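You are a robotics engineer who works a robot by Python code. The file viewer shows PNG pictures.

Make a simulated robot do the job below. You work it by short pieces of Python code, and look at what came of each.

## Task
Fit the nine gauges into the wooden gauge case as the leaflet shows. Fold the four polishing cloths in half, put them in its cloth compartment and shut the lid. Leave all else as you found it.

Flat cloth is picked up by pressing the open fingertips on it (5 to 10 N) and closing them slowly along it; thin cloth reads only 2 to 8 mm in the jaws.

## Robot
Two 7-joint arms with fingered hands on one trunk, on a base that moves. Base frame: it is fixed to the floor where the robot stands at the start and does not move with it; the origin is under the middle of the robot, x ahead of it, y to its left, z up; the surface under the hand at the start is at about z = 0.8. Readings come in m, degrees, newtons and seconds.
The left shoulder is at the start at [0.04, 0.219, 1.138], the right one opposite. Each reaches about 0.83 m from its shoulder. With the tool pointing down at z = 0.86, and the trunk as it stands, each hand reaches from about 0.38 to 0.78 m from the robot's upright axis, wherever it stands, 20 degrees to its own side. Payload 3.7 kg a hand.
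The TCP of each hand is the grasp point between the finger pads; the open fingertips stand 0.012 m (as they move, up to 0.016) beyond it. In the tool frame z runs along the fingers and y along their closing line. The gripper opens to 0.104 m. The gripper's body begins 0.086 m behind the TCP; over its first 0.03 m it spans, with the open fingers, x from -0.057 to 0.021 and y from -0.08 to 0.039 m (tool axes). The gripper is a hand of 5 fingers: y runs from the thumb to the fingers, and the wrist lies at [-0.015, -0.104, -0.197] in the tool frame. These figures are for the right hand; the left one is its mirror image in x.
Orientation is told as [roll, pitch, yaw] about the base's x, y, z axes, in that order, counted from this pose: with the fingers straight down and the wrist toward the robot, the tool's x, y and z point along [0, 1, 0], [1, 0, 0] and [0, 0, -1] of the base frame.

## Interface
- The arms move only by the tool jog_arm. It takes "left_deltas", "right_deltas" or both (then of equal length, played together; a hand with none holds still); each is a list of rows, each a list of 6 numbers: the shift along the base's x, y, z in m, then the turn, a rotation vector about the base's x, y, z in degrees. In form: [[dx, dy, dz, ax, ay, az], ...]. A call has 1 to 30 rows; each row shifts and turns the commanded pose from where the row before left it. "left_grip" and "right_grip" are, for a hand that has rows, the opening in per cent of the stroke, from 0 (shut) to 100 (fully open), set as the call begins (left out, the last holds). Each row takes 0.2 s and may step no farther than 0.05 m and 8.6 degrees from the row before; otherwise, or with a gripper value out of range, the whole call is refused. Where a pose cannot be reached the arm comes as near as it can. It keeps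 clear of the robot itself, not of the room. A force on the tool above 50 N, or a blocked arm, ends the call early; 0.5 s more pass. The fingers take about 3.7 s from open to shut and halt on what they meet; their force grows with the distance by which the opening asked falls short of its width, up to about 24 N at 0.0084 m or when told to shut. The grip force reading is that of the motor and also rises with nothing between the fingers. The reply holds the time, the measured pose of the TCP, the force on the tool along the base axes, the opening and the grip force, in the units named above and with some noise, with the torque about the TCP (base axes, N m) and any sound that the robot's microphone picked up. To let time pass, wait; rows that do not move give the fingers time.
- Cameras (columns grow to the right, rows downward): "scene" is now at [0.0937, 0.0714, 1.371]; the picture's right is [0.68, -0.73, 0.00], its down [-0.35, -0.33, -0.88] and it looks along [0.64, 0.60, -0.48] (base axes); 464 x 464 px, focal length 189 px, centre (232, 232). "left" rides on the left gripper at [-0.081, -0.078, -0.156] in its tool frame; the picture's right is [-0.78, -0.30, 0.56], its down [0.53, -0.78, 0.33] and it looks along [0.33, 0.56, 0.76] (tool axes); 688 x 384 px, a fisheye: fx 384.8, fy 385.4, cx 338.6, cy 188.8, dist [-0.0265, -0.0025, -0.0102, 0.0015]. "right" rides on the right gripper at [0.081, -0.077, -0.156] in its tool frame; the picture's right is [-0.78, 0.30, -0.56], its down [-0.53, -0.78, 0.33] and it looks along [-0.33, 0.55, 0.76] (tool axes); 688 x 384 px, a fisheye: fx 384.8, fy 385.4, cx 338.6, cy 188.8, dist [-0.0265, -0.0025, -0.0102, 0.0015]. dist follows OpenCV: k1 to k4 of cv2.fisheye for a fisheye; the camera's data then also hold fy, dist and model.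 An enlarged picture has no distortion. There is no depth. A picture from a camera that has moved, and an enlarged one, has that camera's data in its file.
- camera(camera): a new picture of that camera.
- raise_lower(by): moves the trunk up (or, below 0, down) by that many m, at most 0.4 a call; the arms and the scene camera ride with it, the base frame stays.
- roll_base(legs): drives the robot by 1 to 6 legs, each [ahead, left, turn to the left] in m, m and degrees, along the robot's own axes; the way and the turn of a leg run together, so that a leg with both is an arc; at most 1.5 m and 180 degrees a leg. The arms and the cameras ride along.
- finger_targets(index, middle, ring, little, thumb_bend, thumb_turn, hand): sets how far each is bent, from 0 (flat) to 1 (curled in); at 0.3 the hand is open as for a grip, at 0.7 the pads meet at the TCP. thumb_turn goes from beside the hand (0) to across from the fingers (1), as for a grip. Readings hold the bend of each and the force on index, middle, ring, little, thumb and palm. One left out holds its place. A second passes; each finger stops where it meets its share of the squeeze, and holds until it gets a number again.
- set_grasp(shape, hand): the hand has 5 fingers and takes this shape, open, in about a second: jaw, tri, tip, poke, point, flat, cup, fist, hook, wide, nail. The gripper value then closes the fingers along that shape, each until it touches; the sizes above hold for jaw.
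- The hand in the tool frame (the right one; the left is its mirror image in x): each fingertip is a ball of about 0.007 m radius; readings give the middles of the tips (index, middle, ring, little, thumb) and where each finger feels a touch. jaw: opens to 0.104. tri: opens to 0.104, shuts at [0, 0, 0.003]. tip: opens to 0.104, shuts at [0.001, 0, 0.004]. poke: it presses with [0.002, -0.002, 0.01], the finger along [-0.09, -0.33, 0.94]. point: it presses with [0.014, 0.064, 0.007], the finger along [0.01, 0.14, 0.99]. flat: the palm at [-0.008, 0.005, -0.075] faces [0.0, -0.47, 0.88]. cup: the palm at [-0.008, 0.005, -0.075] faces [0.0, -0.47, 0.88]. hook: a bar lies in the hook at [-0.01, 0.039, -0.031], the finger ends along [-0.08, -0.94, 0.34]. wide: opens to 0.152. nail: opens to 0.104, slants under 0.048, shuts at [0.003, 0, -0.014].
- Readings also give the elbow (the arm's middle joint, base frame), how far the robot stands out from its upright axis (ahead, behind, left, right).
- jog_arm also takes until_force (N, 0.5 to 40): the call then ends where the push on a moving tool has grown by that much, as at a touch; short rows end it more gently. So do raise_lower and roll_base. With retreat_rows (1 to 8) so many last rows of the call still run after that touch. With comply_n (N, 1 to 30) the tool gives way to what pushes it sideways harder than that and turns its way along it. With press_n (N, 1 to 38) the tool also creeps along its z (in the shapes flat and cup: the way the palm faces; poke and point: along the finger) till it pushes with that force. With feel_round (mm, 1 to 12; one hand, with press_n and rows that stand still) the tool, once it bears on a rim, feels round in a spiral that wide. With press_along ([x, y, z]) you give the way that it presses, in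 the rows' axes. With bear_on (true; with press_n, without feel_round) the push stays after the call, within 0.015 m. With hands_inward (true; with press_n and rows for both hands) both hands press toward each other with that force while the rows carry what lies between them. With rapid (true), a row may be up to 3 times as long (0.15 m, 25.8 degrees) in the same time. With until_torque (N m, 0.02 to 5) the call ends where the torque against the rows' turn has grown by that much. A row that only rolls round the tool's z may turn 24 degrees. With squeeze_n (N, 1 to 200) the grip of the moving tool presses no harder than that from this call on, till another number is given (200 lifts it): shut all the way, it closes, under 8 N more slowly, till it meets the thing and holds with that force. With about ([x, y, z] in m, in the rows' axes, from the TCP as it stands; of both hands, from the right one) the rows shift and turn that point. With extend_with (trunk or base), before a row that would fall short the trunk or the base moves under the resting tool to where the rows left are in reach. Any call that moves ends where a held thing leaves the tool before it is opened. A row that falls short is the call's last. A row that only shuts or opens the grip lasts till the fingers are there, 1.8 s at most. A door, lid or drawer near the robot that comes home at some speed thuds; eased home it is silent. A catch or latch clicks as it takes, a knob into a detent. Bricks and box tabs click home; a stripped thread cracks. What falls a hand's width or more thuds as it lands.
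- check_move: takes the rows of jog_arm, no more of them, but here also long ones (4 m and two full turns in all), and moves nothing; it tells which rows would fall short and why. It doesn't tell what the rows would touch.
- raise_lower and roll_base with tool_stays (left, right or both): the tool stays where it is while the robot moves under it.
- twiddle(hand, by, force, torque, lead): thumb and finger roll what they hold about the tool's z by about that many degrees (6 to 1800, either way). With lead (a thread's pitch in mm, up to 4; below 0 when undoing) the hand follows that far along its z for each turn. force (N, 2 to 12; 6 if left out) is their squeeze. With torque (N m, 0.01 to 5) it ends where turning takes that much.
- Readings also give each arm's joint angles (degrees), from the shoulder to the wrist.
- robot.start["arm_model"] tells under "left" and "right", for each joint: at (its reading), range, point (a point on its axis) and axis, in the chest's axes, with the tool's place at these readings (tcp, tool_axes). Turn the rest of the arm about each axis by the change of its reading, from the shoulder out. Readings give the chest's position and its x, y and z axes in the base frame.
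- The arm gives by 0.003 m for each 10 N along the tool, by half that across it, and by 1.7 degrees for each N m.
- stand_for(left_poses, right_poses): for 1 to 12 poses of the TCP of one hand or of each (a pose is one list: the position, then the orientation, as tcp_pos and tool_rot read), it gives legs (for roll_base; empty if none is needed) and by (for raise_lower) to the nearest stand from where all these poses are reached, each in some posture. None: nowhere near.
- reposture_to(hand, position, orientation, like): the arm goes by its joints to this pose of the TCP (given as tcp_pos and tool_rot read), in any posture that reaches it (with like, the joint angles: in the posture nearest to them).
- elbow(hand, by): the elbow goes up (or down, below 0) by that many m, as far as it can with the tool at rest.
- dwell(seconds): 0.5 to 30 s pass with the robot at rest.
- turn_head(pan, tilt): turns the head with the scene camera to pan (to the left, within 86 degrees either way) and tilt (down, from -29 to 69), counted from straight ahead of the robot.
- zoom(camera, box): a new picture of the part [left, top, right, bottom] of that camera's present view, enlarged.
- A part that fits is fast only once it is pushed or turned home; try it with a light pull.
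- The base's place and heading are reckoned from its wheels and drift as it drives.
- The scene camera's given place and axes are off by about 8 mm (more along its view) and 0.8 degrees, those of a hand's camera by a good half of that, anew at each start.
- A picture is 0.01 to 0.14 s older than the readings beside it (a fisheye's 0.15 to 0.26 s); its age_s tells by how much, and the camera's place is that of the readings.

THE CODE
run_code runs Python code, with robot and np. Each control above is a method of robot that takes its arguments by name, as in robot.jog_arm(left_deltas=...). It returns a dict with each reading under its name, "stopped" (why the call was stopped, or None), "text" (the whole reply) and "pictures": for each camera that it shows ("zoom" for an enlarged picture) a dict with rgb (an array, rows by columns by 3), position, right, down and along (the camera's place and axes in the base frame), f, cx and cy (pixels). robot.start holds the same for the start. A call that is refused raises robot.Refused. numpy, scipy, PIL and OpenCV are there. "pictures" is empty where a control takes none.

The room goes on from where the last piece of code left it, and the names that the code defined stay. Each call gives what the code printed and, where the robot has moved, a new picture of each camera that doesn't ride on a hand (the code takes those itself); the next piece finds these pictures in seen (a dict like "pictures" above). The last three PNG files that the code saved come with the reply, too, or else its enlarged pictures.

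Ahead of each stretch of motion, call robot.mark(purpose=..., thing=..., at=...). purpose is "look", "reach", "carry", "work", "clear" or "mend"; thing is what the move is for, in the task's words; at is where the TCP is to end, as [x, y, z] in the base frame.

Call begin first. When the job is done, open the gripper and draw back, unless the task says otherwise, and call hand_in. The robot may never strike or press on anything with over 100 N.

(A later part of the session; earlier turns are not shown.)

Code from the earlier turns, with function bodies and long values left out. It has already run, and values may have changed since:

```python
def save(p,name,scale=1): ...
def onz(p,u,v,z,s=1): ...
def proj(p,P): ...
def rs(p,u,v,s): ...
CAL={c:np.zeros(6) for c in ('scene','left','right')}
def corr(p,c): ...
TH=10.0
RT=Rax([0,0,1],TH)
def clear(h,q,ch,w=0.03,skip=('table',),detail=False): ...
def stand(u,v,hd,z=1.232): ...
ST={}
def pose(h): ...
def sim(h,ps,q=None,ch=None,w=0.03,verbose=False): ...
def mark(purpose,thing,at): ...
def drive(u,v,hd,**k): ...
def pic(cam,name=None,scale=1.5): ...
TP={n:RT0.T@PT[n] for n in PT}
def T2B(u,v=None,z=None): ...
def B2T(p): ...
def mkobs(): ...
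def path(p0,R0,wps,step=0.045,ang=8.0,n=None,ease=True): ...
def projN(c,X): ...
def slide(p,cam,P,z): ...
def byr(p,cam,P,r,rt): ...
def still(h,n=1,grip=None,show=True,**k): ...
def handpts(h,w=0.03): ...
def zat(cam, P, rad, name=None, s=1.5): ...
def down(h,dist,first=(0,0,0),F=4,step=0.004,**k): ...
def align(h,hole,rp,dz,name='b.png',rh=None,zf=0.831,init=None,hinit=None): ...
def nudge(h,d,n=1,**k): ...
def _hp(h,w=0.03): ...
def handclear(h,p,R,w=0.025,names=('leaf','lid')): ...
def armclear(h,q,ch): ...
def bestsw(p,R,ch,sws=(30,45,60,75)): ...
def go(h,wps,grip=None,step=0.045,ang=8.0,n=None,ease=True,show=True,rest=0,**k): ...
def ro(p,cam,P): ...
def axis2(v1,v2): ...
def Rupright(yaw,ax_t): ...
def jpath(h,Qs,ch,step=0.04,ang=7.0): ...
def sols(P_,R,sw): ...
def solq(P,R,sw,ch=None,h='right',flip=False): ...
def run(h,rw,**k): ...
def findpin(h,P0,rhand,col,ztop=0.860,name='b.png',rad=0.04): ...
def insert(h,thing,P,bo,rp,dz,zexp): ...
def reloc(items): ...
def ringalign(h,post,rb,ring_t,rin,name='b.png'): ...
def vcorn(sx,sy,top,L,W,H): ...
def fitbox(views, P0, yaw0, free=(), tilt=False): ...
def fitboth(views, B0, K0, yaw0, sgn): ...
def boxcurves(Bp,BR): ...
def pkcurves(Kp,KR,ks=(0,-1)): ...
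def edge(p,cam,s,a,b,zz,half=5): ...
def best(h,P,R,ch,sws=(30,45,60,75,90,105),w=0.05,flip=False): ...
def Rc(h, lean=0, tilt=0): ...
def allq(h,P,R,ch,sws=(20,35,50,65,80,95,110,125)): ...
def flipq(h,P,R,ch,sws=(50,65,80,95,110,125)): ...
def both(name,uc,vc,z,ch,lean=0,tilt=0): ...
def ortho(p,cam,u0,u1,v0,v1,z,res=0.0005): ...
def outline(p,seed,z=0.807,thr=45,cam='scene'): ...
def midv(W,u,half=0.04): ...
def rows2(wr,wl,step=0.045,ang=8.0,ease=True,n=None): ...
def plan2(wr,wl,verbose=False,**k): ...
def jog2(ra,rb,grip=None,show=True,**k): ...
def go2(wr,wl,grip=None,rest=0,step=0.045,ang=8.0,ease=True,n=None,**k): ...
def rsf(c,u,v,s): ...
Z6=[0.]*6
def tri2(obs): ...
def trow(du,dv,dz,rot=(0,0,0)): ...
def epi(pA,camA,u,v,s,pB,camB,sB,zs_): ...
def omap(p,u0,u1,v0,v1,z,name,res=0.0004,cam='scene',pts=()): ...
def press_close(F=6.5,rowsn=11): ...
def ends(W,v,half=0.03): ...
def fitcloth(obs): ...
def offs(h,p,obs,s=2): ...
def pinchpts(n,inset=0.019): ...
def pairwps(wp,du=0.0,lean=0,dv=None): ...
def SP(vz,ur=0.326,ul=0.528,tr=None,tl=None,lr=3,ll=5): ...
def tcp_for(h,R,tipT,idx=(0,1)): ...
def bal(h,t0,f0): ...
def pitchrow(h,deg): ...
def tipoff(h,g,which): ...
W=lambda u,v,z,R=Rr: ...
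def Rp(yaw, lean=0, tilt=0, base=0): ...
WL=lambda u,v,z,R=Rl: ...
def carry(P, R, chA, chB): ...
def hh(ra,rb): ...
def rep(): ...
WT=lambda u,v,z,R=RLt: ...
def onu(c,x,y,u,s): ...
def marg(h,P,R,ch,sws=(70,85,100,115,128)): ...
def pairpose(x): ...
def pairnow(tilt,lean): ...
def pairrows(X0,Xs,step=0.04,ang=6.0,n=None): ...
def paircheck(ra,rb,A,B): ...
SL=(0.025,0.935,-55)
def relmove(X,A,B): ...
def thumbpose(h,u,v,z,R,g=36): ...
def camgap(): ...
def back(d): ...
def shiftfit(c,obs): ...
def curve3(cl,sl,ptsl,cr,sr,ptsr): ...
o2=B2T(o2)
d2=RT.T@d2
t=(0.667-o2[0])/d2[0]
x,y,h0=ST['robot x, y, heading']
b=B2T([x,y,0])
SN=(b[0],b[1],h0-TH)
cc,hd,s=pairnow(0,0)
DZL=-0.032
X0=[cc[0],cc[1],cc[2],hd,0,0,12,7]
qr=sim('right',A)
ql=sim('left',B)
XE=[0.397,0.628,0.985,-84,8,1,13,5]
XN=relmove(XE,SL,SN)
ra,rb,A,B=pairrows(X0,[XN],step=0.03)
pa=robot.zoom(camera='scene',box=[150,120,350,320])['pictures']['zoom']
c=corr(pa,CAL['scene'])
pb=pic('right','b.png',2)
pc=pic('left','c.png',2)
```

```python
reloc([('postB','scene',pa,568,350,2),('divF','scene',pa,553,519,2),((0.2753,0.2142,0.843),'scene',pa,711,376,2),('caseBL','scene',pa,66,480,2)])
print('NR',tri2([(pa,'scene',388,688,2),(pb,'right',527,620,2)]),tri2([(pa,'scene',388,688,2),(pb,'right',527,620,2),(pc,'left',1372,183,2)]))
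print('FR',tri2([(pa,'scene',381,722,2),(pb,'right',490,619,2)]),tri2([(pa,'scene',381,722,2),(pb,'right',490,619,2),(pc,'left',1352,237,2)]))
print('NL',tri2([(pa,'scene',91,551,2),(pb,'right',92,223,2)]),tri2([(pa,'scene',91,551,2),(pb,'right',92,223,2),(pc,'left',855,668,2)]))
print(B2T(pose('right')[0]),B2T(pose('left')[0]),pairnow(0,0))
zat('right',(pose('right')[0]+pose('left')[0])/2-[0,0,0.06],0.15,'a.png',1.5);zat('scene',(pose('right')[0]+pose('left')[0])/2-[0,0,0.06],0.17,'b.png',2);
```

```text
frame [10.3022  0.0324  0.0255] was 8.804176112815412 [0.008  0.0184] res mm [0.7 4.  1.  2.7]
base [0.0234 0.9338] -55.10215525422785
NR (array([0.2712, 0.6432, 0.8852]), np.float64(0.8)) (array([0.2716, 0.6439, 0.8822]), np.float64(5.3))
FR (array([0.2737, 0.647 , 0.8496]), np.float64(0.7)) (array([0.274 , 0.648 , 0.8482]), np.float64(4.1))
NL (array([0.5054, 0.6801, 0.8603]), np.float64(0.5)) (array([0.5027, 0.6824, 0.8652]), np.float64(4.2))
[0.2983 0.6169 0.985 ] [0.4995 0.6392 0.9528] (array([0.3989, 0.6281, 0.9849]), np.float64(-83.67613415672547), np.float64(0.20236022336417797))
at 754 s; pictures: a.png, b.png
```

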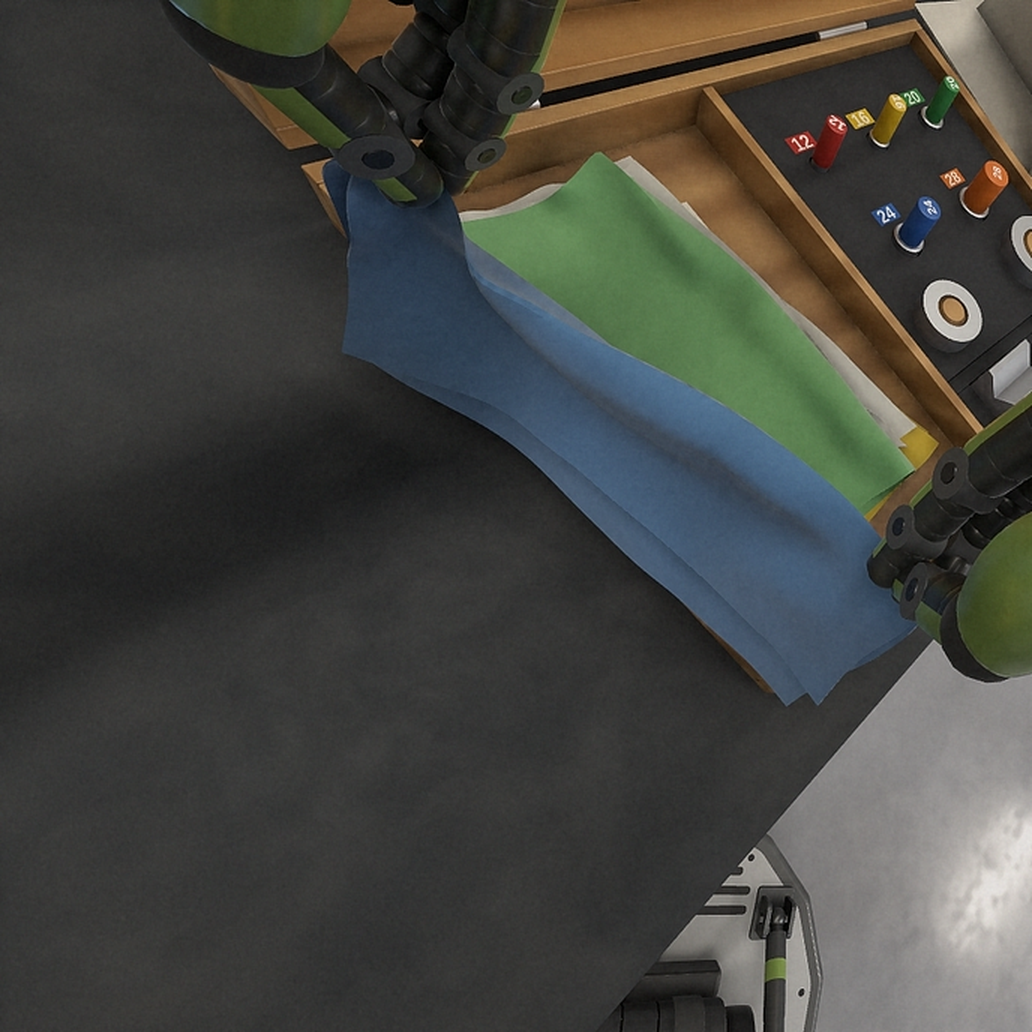

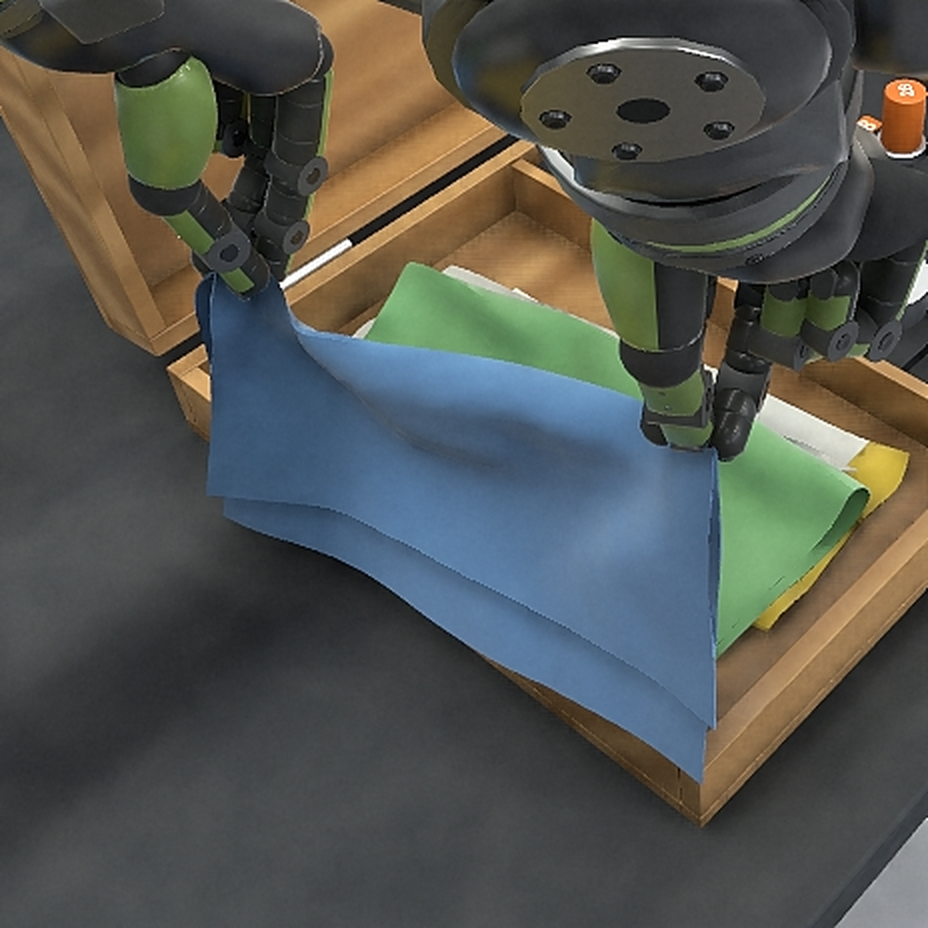

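```python
cc,hd,s=pairnow(0,0);dist=np.linalg.norm(pose('right')[0]-pose('left')[0]+[0,0,-0.008]);print(dist)
DZL=-0.008;SPC=0.2035
cc,hd,s=pairnow(0,0)
X0=[cc[0],cc[1],cc[2],hd,8,1,13,5]
Xs=[[0.422,0.615,0.988,-88,9,2.5,14,5],[0.437,0.599,0.972,-90,10,4,14,5],[0.438,0.590,0.950,-90,10,4,14,5]]
ra,rb,A,B=pairrows(X0,Xs,step=0.015);paircheck(ra,rb,A,B);print([round(np.linalg.norm(a[0]-b[0]+[0,0,-0.008]),4) for a,b in zip(A,B)])
mark('carry','blue polishing cloth',A[-1][0])
jog2(ra+[Z6],rb+[Z6])
M=(pose('right')[0]+pose('left')[0])/2-[0,0,0.07]
pa=zat('right',M,0.16,'a.png',1.5);pb=zat('left',M,0.16,'b.png',1.5);pc=zat('scene',M,0.19,'c.png',2)
```

```text
0.20380201176632184
sim worst (np.float64(0.23), 'lid/hand', 7) err 0.0002 end q [104.   7. -97.  97.  75. -89. 114.] sw 77 rows 8
sim worst (np.float64(0.03), 'lid/hand', 7) err 0.0002 end q [ 67.  34. -40.  81.  64. -93. -11.] sw 130 rows 8
hands 0.012
every row is in reach
[np.float64(0.2037), np.float64(0.2035), np.float64(0.2034), np.float64(0.2033), np.float64(0.2033), np.float64(0.2033), np.float64(0.2034), np.float64(0.2035)]
right T [0.3344 0.5895 0.9497] rot [6.2, 8.7, -65.5] F [-1.0, 0.0, 0.9] w 0.0 gf 20.5 ff [0.0, 0.0, 0.0, 0.0, 0.1, 0.0] q [103.5, 8.1, -96.1, 98.3, 74.2, -89.3, 114.0] sw 78
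left T [0.5387 0.5898 0.9429] rot [3.3, 10.1, -84.6] F [-0.3, 0.0, 0.9] w 0.0 gf 21.7 ff [0.0, 0.1, 0.0, 0.0, 0.0, 0.0] q [66.4, 34.0, -40.2, 81.6, 63.2, -92.9, -10.1] sw 130
>> None ["left joints allow a turn about the tool's z of: [70.0, -160.0]", "right joints allow a turn about the tool's z of: [110.0, -200.0]"]
at 757 s; pictures: scene, a.png, b.png, c.png
```

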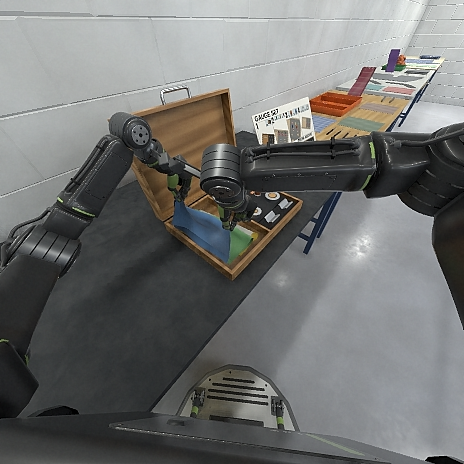

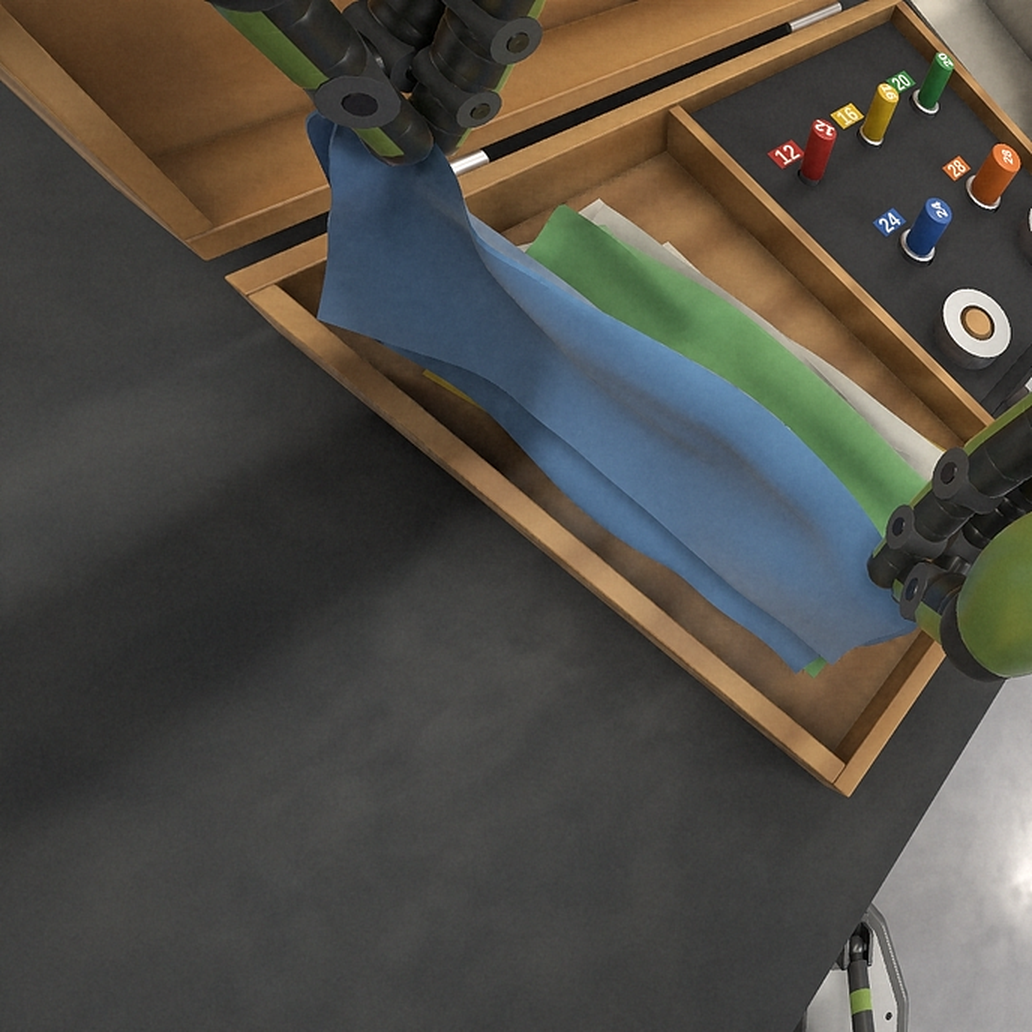

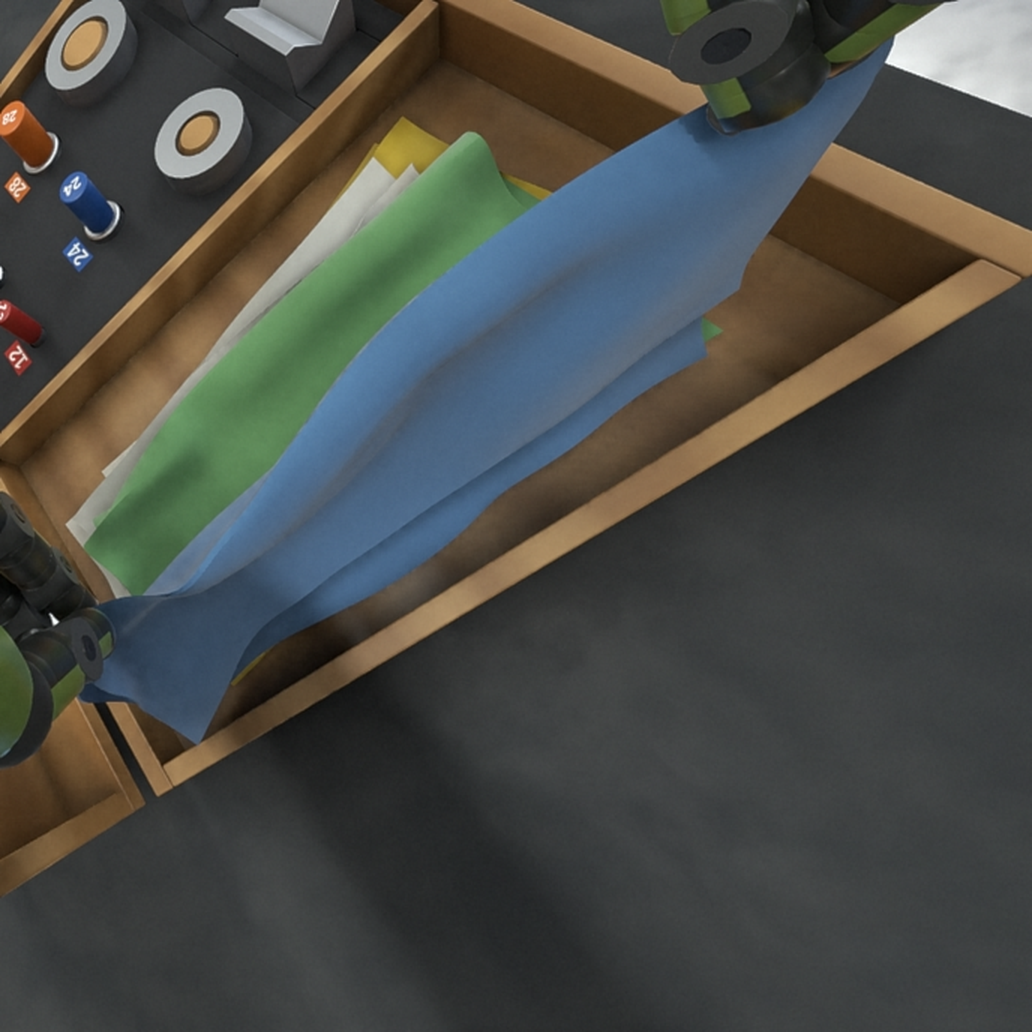

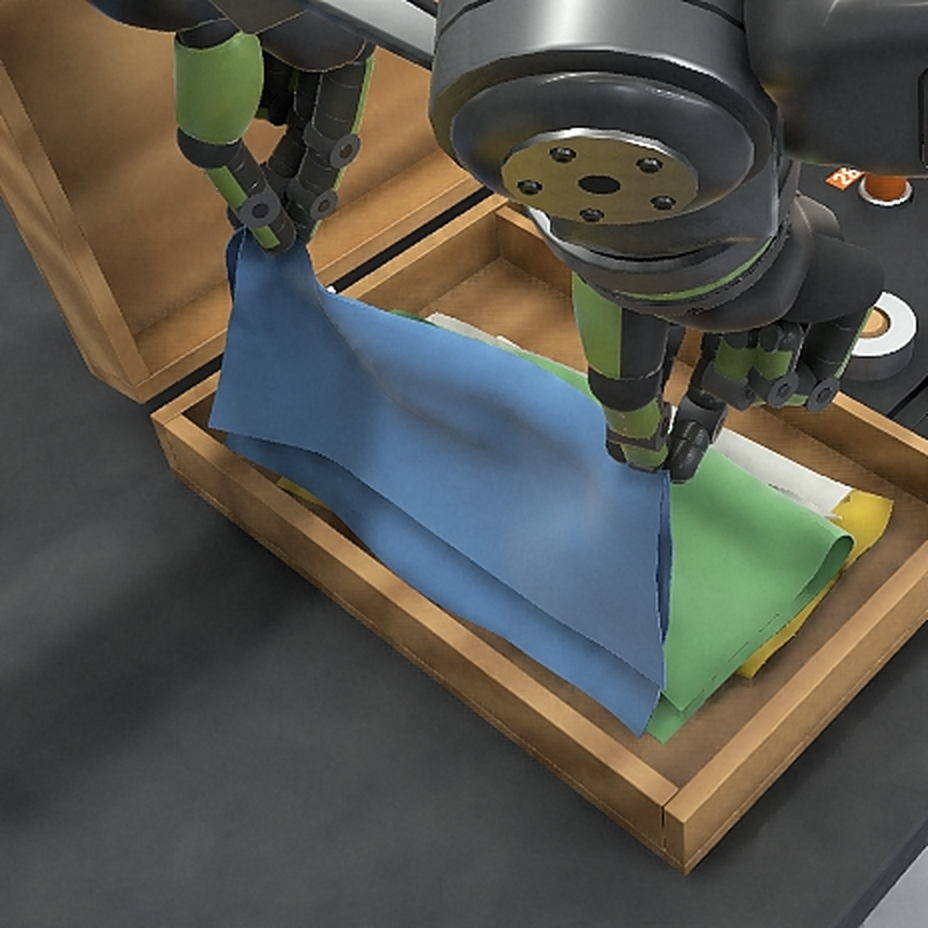

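```python
print('NR',tri2([(pc,'scene',664,688,2),(pa,'right',832,665,1.5)]),tri2([(pc,'scene',664,688,2),(pa,'right',832,665,1.5),(pb,'left',741,290,1.5)]))
print('FR',tri2([(pc,'scene',641,738,2),(pa,'right',797,672,1.5)]),tri2([(pc,'scene',641,738,2),(pa,'right',797,672,1.5),(pb,'left',707,355,1.5)]))
print('NL',tri2([(pc,'scene',208,428,2),(pa,'right',318,318,1.5)]),tri2([(pc,'scene',208,428,2),(pa,'right',318,318,1.5),(pb,'left',198,743,1.5)]))
c=corr(pc,CAL['scene']);cr=corr(pa,CAL['right'])
for z in (0.82,0.825,0.83): print(z,'FL',B2T(onz(c,227,446,z,2)).round(3),'hem',[B2T(onz(cr,x,y,z,1.5)).round(3)[:2] for x,y in ((420,362),(480,405),(560,490),(640,552),(720,607))])
print('green corners',B2T(onz(c,662,742,0.815,2)),B2T(onz(c,683,712,0.818,2)))
print(np.array(ST['right_fingertips'])[[0,1,4]],np.array(ST['left_fingertips'])[[0,1,4]])
```

```text
NR (array([0.321 , 0.6037, 0.8447]), np.float64(0.7)) (array([0.3221, 0.6049, 0.8427]), np.float64(7.0))
FR (array([0.3271, 0.6114, 0.8132]), np.float64(0.4)) (array([0.3277, 0.6128, 0.8126]), np.float64(6.0))
NL (array([0.5614, 0.6327, 0.8516]), np.float64(0.4)) (array([0.5567, 0.635 , 0.8572]), np.float64(4.9))
0.82 FL [0.576 0.62  0.82 ] hem [array([0.547, 0.616]), array([0.518, 0.614]), array([0.467, 0.619]), array([0.422, 0.617]), array([0.378, 0.613])]
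0.825 FL [0.572 0.622 0.825] hem [array([0.544, 0.617]), array([0.515, 0.615]), array([0.465, 0.62 ]), array([0.422, 0.618]), array([0.378, 0.614])]
0.83 FL [0.567 0.624 0.83 ] hem [array([0.541, 0.618]), array([0.513, 0.615]), array([0.464, 0.621]), array([0.421, 0.619]), array([0.378, 0.614])]
green corners [0.3187 0.6081 0.815 ] [0.3202 0.5936 0.818 ]
[[ 0.0103  0.0027  0.0035]
 [-0.0095  0.0054  0.0036]
 [ 0.0019  0.0019 -0.0009]] [[-0.0009  0.0086  0.0052]
 [ 0.01   -0.007  -0.0024]
 [-0.0051 -0.0019  0.0014]]
at 757 s; pictures: none, as the robot has not moved
```

```python
X0=Xs[-1]
Xs=[[0.438,0.585,0.937,-92,11,4,15,4],[0.438,0.582,0.921,-92.5,12,4,16,3]]
ra,rb,A,B=pairrows(X0,Xs,step=0.009);paircheck(ra,rb,A,B)
mark('carry','blue polishing cloth',A[-1][0])
jog2(ra+[Z6],rb+[Z6])
M=(pose('right')[0]+pose('left')[0])/2-[0,0,0.06]
pa=zat('right',M,0.16,'a.png',1.5);pb=zat('left',M,0.16,'b.png',1.5);pc=zat('scene',M,0.19,'c.png',2)
```

```text
sim worst (np.float64(0.225), 'lid/hand', 4) err 0.0001 end q [100.   8. -98.  97.  72. -86. 115.] sw 78 rows 5
sim worst (np.float64(0.026), 'lid/hand', 4) err 0.0001 end q [ 66.  32. -42.  77.  61. -91. -13.] sw 129 rows 5
hands 0.012
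every row is in reach
right T [0.3366 0.5861 0.9215] rot [7.3, 10.1, -66.3] F [-0.8, 0.5, 0.6] w 0.0 gf 20.2 ff [0.1, 0.0, 0.0, 0.1, 0.1, 0.1] q [101.0, 8.6, -98.6, 98.0, 72.3, -86.0, 115.8] sw 77
left T [0.5394 0.577  0.913 ] rot [3.5, 12.4, -85.5] F [-0.2, -0.3, 1.1] w 0.0 gf 22.1 ff [0.0, 0.0, 0.0, 0.0, 0.0, 0.0] q [65.9, 31.3, -42.5, 76.7, 61.1, -90.9, -12.7] sw 129
>> None ["left joints allow a turn about the tool's z of: [60.0, -150.0]", "right joints allow a turn about the tool's z of: [110.0, -200.0]"]
at 759 s; pictures: scene, a.png, b.png, c.png
```

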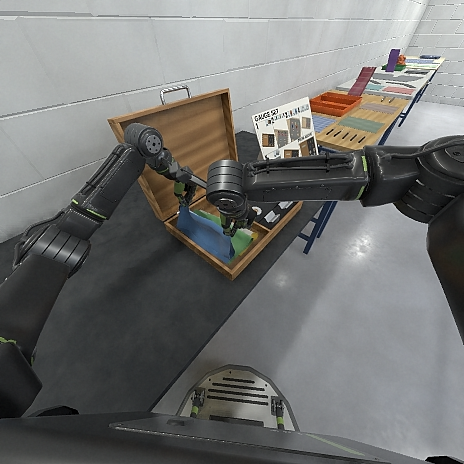

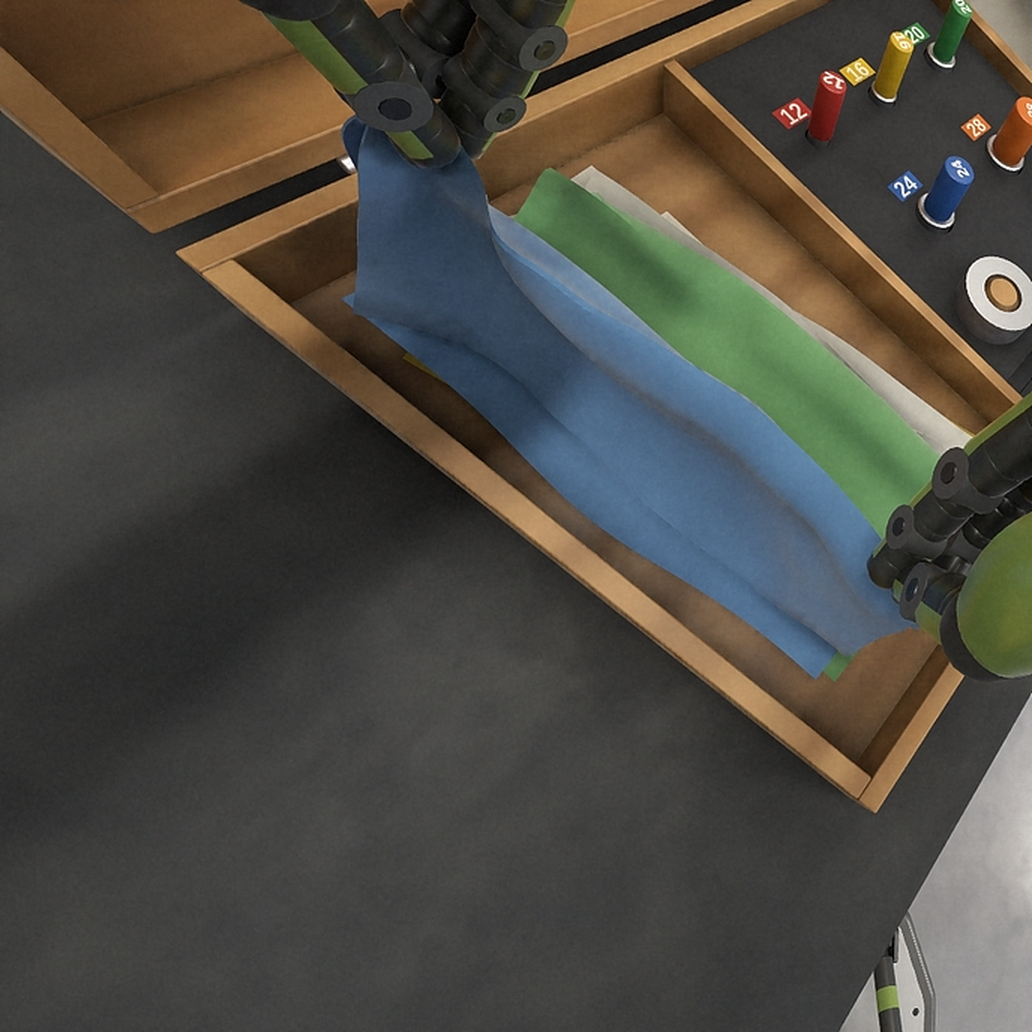

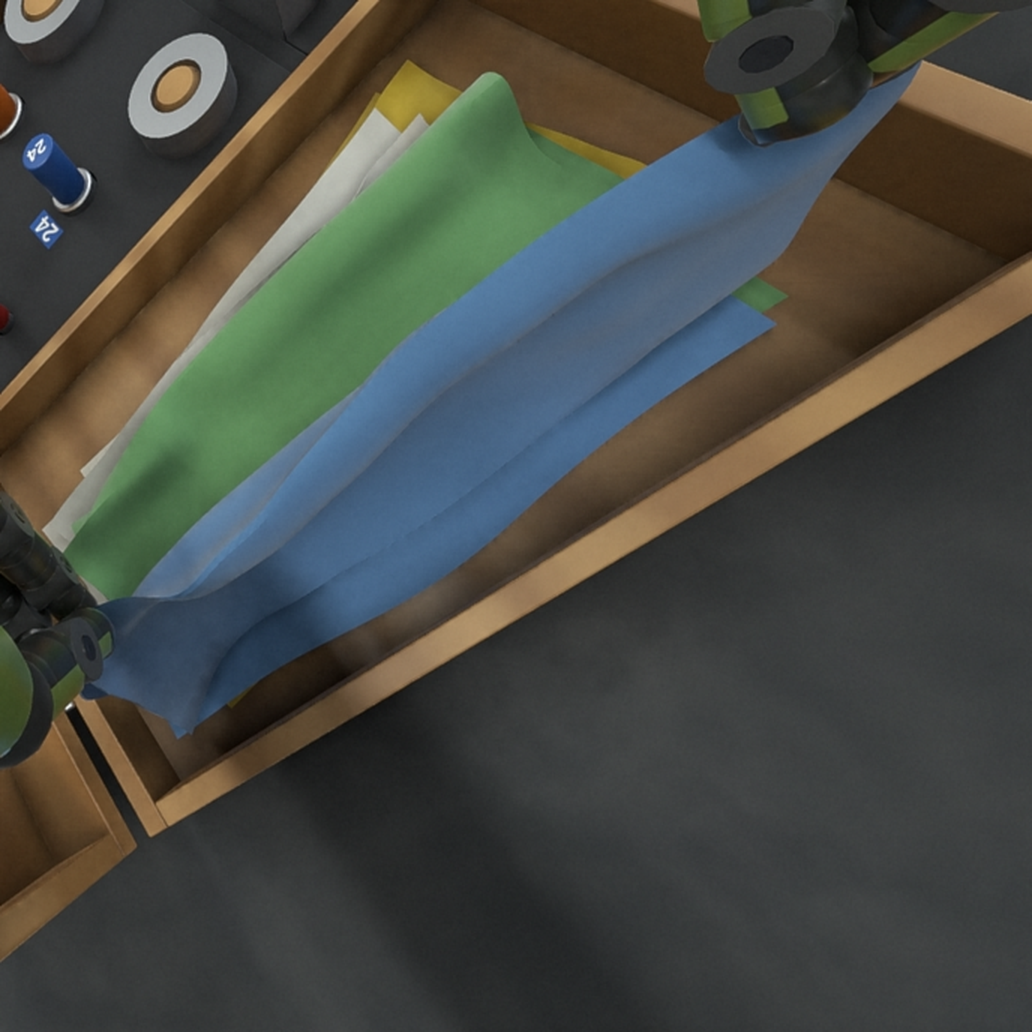

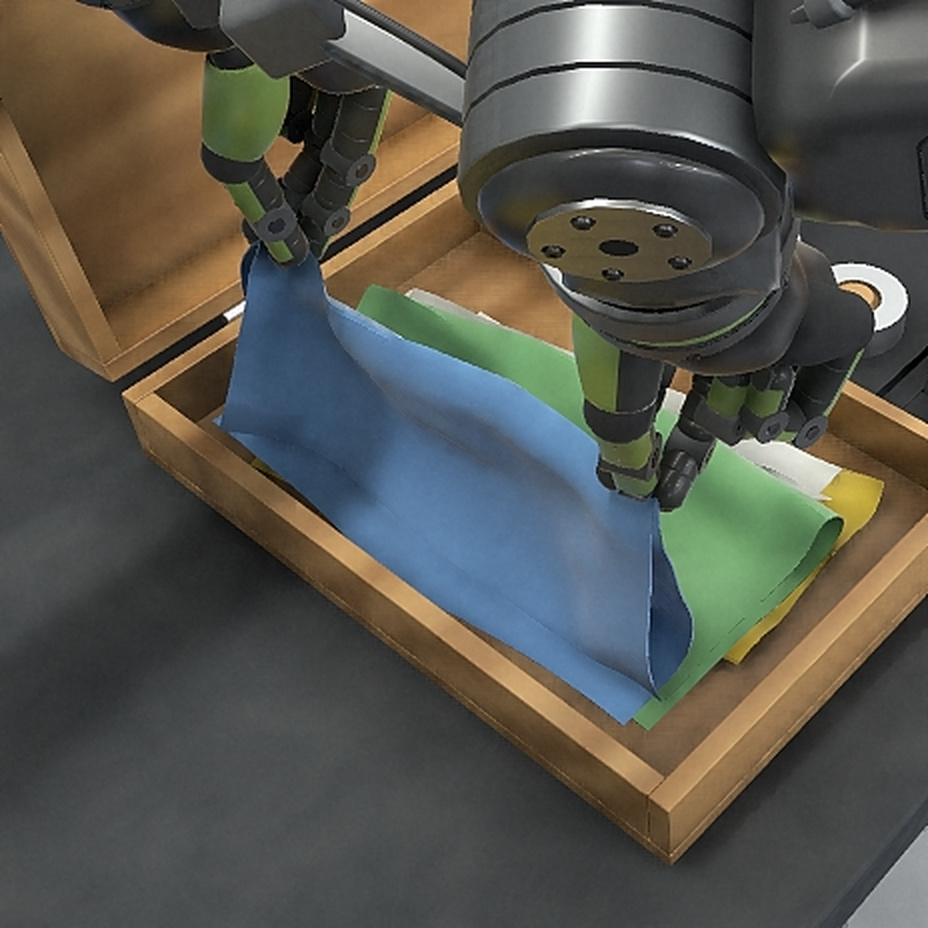

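```python
X0=Xs[-1]
Xs=[[0.438,0.586,0.930,-94,13,4,17.5,1.5],[0.438,0.592,0.930,-96.5,14,4,19.5,-0.5],[0.438,0.592,0.923,-97,14,4,20,-1]]
ra,rb,A,B=pairrows(X0,Xs,step=0.008);paircheck(ra,rb,A,B);print(B2T(A[-1][0]),B2T(B[-1][0]))
mark('carry','blue polishing cloth',A[-1][0])
assert min(hh(A,B))>0
jog2(ra+[Z6],rb+[Z6])
M=(pose('right')[0]+pose('left')[0])/2-[0,0,0.06]
pa=zat('right',M,0.16,'a.png',1.5);pb=zat('left',M,0.16,'b.png',1.5);pc=zat('scene',M,0.19,'c.png',2)
```

```text
sim worst (np.float64(0.227), 'lid/hand', 0) err 0.0001 end q [101.   7. -97.  99.  73. -86. 118.] sw 78 rows 5
sim worst (np.float64(0.027), 'lid/hand', 0) err 0.0 end q [ 67.  31. -43.  76.  61. -92. -13.] sw 129 rows 5
hands 0.014
every row is in reach
[0.337  0.6044 0.923 ] [0.539  0.5796 0.915 ]
right T [0.3375 0.6048 0.9226] rot [8.6, 12.1, -66.0] F [-0.8, 0.2, 0.6] w 0.0 gf 20.0 ff [0.1, 0.2, 0.0, 0.1, 0.0, 0.0] q [100.4, 8.1, -97.1, 99.3, 73.2, -86.1, 117.8] sw 79
left T [0.539  0.5801 0.9144] rot [4.1, 13.8, -85.3] F [-0.1, -0.6, 0.8] w 0.0 gf 22.0 ff [0.1, 0.1, 0.0, 0.0, 0.0, 0.1] q [66.5, 31.1, -43.2, 76.7, 60.7, -92.3, -12.4] sw 129
>> None ["left joints allow a turn about the tool's z of: [60.0, -150.0]", "right joints allow a turn about the tool's z of: [100.0, -230.0]"]
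at 760 s; pictures: scene, a.png, b.png, c.png
```

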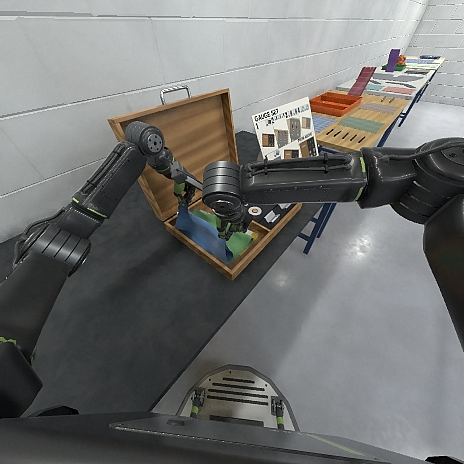

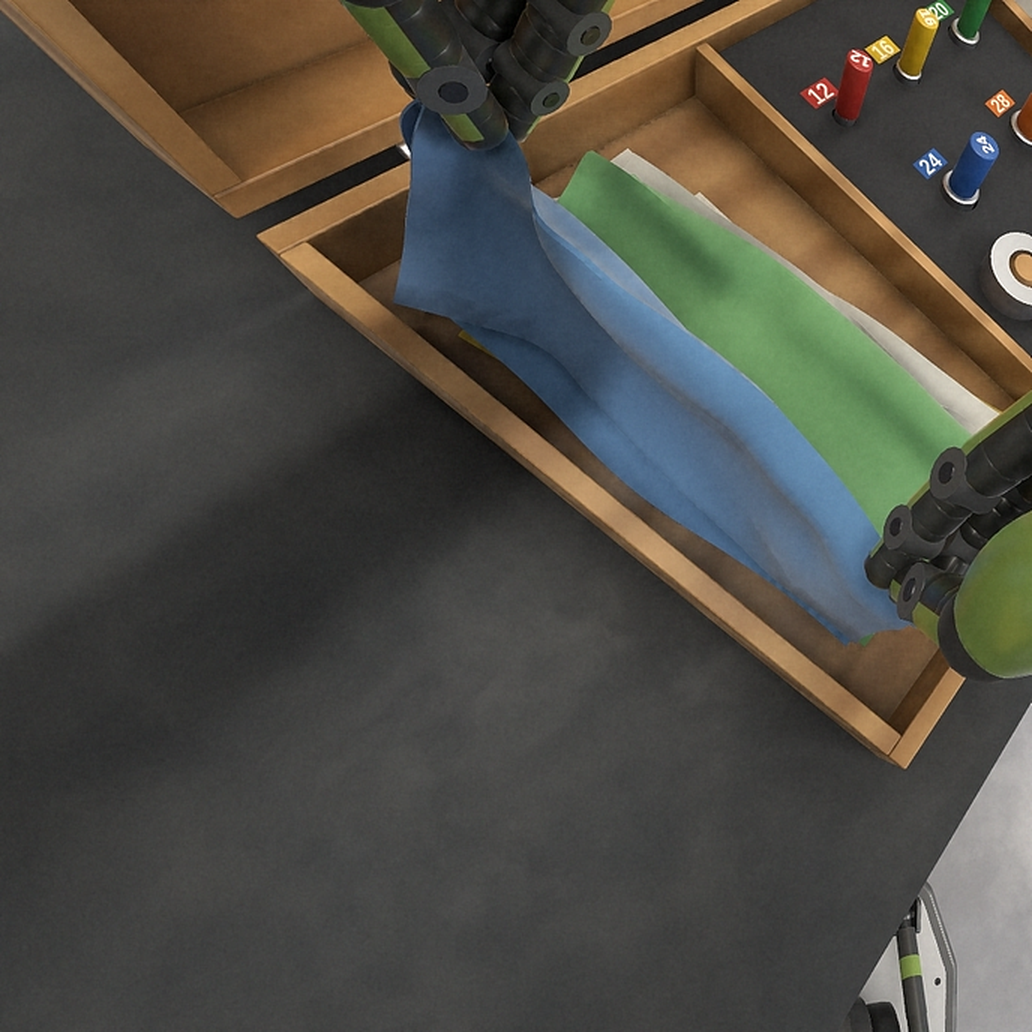

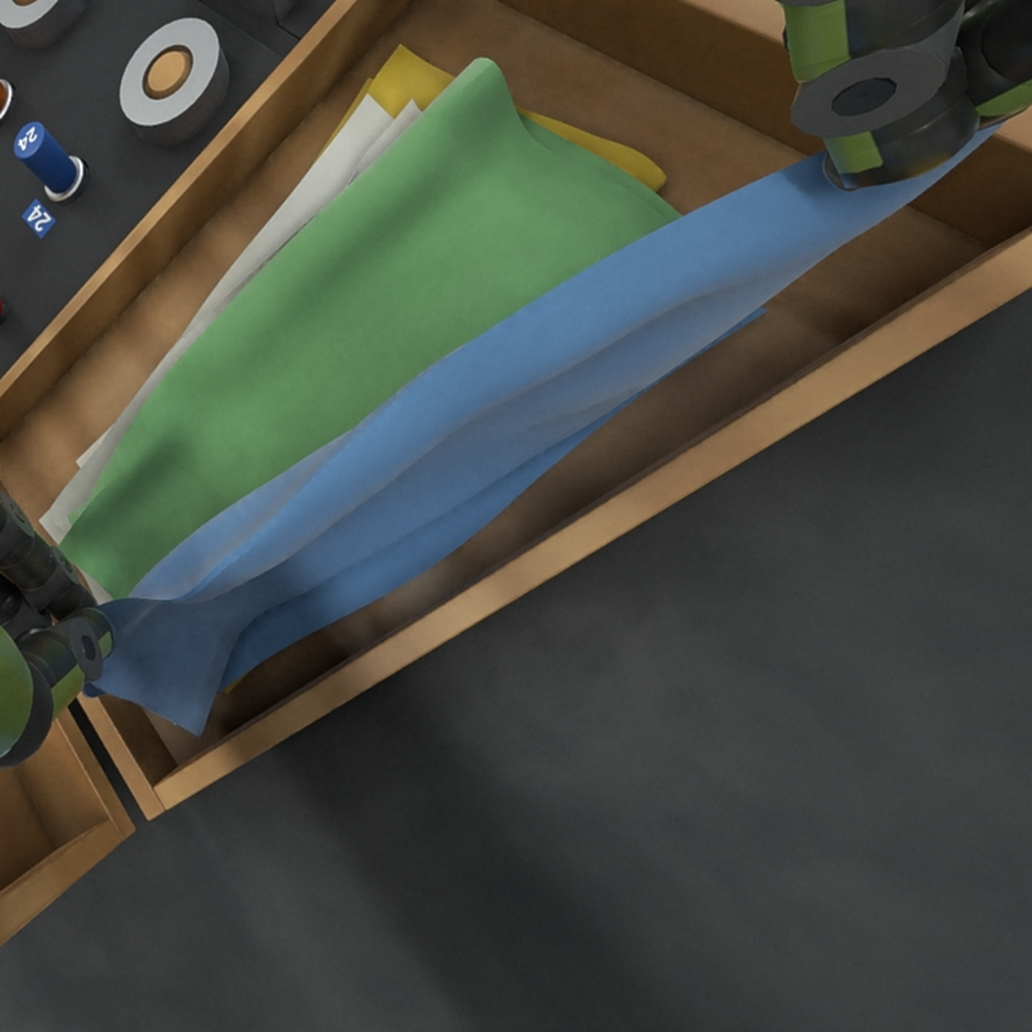

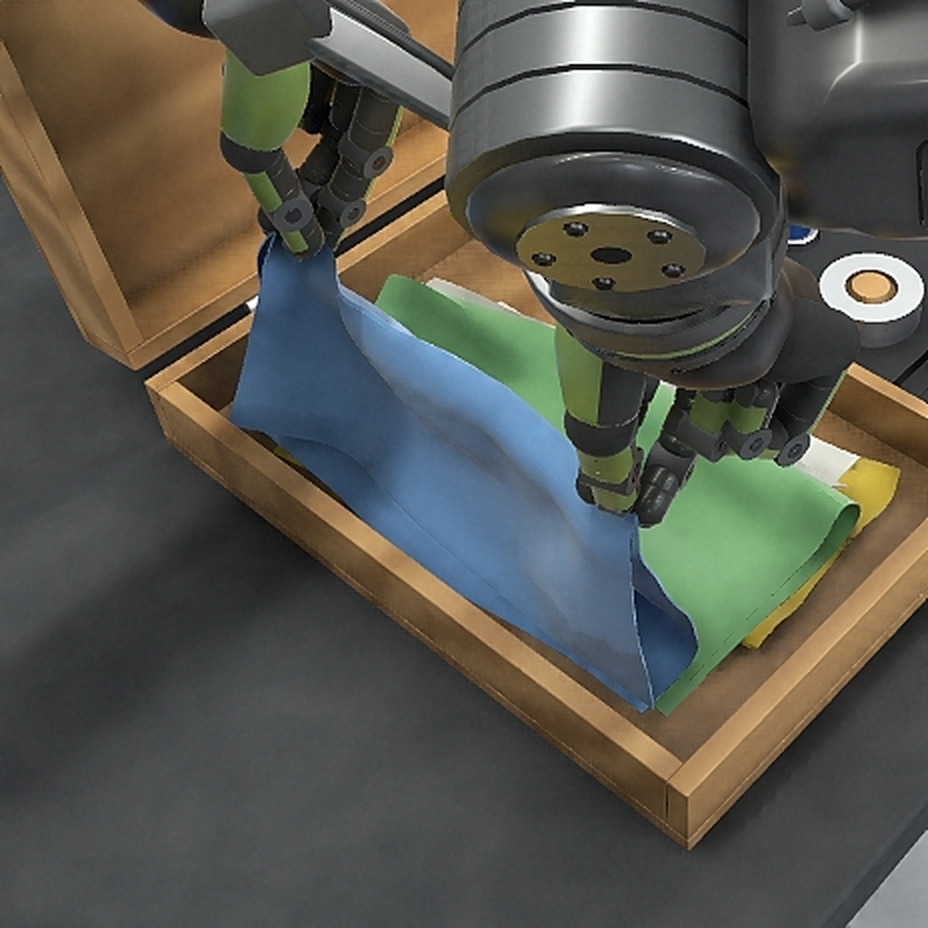

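```python
X0=Xs[-1]
Xs=[[0.438,0.574,0.913,-93.4,15,4,17,2],[0.438,0.557,0.902,-90,17,4,14.5,4.5],[0.438,0.541,0.886,-87.2,19,4,13,6],[0.438,0.529,0.868,-86,21,4,12,7]]
ra,rb,A,B=pairrows(X0,Xs,step=0.012);paircheck(ra,rb,A,B);print(B2T(A[-1][0]),B2T(B[-1][0]))
mark('carry','blue polishing cloth',A[-1][0])
assert min(hh(A,B))>0
jog2(ra+[Z6],rb+[Z6])
M=(pose('right')[0]+pose('left')[0])/2+RT@[0,0.03,-0.03]
pa=zat('right',M,0.16,'a.png',1.5);pb=zat('left',M,0.16,'b.png',1.5);pc=zat('scene',M,0.19,'c.png',2)
```

```text
sim worst (np.float64(0.216), 'lid/hand', 9) err 0.0001 end q [ 93.  14. -99.  85.  75. -75.  97.] sw 82 rows 10
sim worst (np.float64(0.013), 'lid/hand', 9) err 0.0002 end q [ 71.  19. -48.  52.  57. -88. -17.] sw 129 rows 10
hands 0.011
every row is in reach
[0.3365 0.5219 0.868 ] [0.5395 0.5361 0.86  ]
right T [0.3352 0.5215 0.8679] rot [8.6, 19.6, -63.0] F [-0.8, 0.1, 0.9] w 0.0 gf 20.4 ff [0.0, 0.1, 0.1, 0.0, 0.0, 0.1] q [92.9, 15.0, -99.0, 86.3, 75.1, -75.2, 97.1] sw 82
left T [0.5392 0.5359 0.8602] rot [1.1, 21.5, -83.5] F [-0.4, -0.6, 0.5] w 0.0 gf 22.7 ff [0.1, 0.0, 0.0, 0.0, 0.1, 0.0] q [70.8, 18.7, -48.2, 51.8, 56.5, -88.7, -17.6] sw 129
>> None ["left joints allow a turn about the tool's z of: [20.0, -110.0]", "right joints allow a turn about the tool's z of: [80.0, -140.0]"]
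at 763 s; pictures: scene, a.png, b.png, c.png
```

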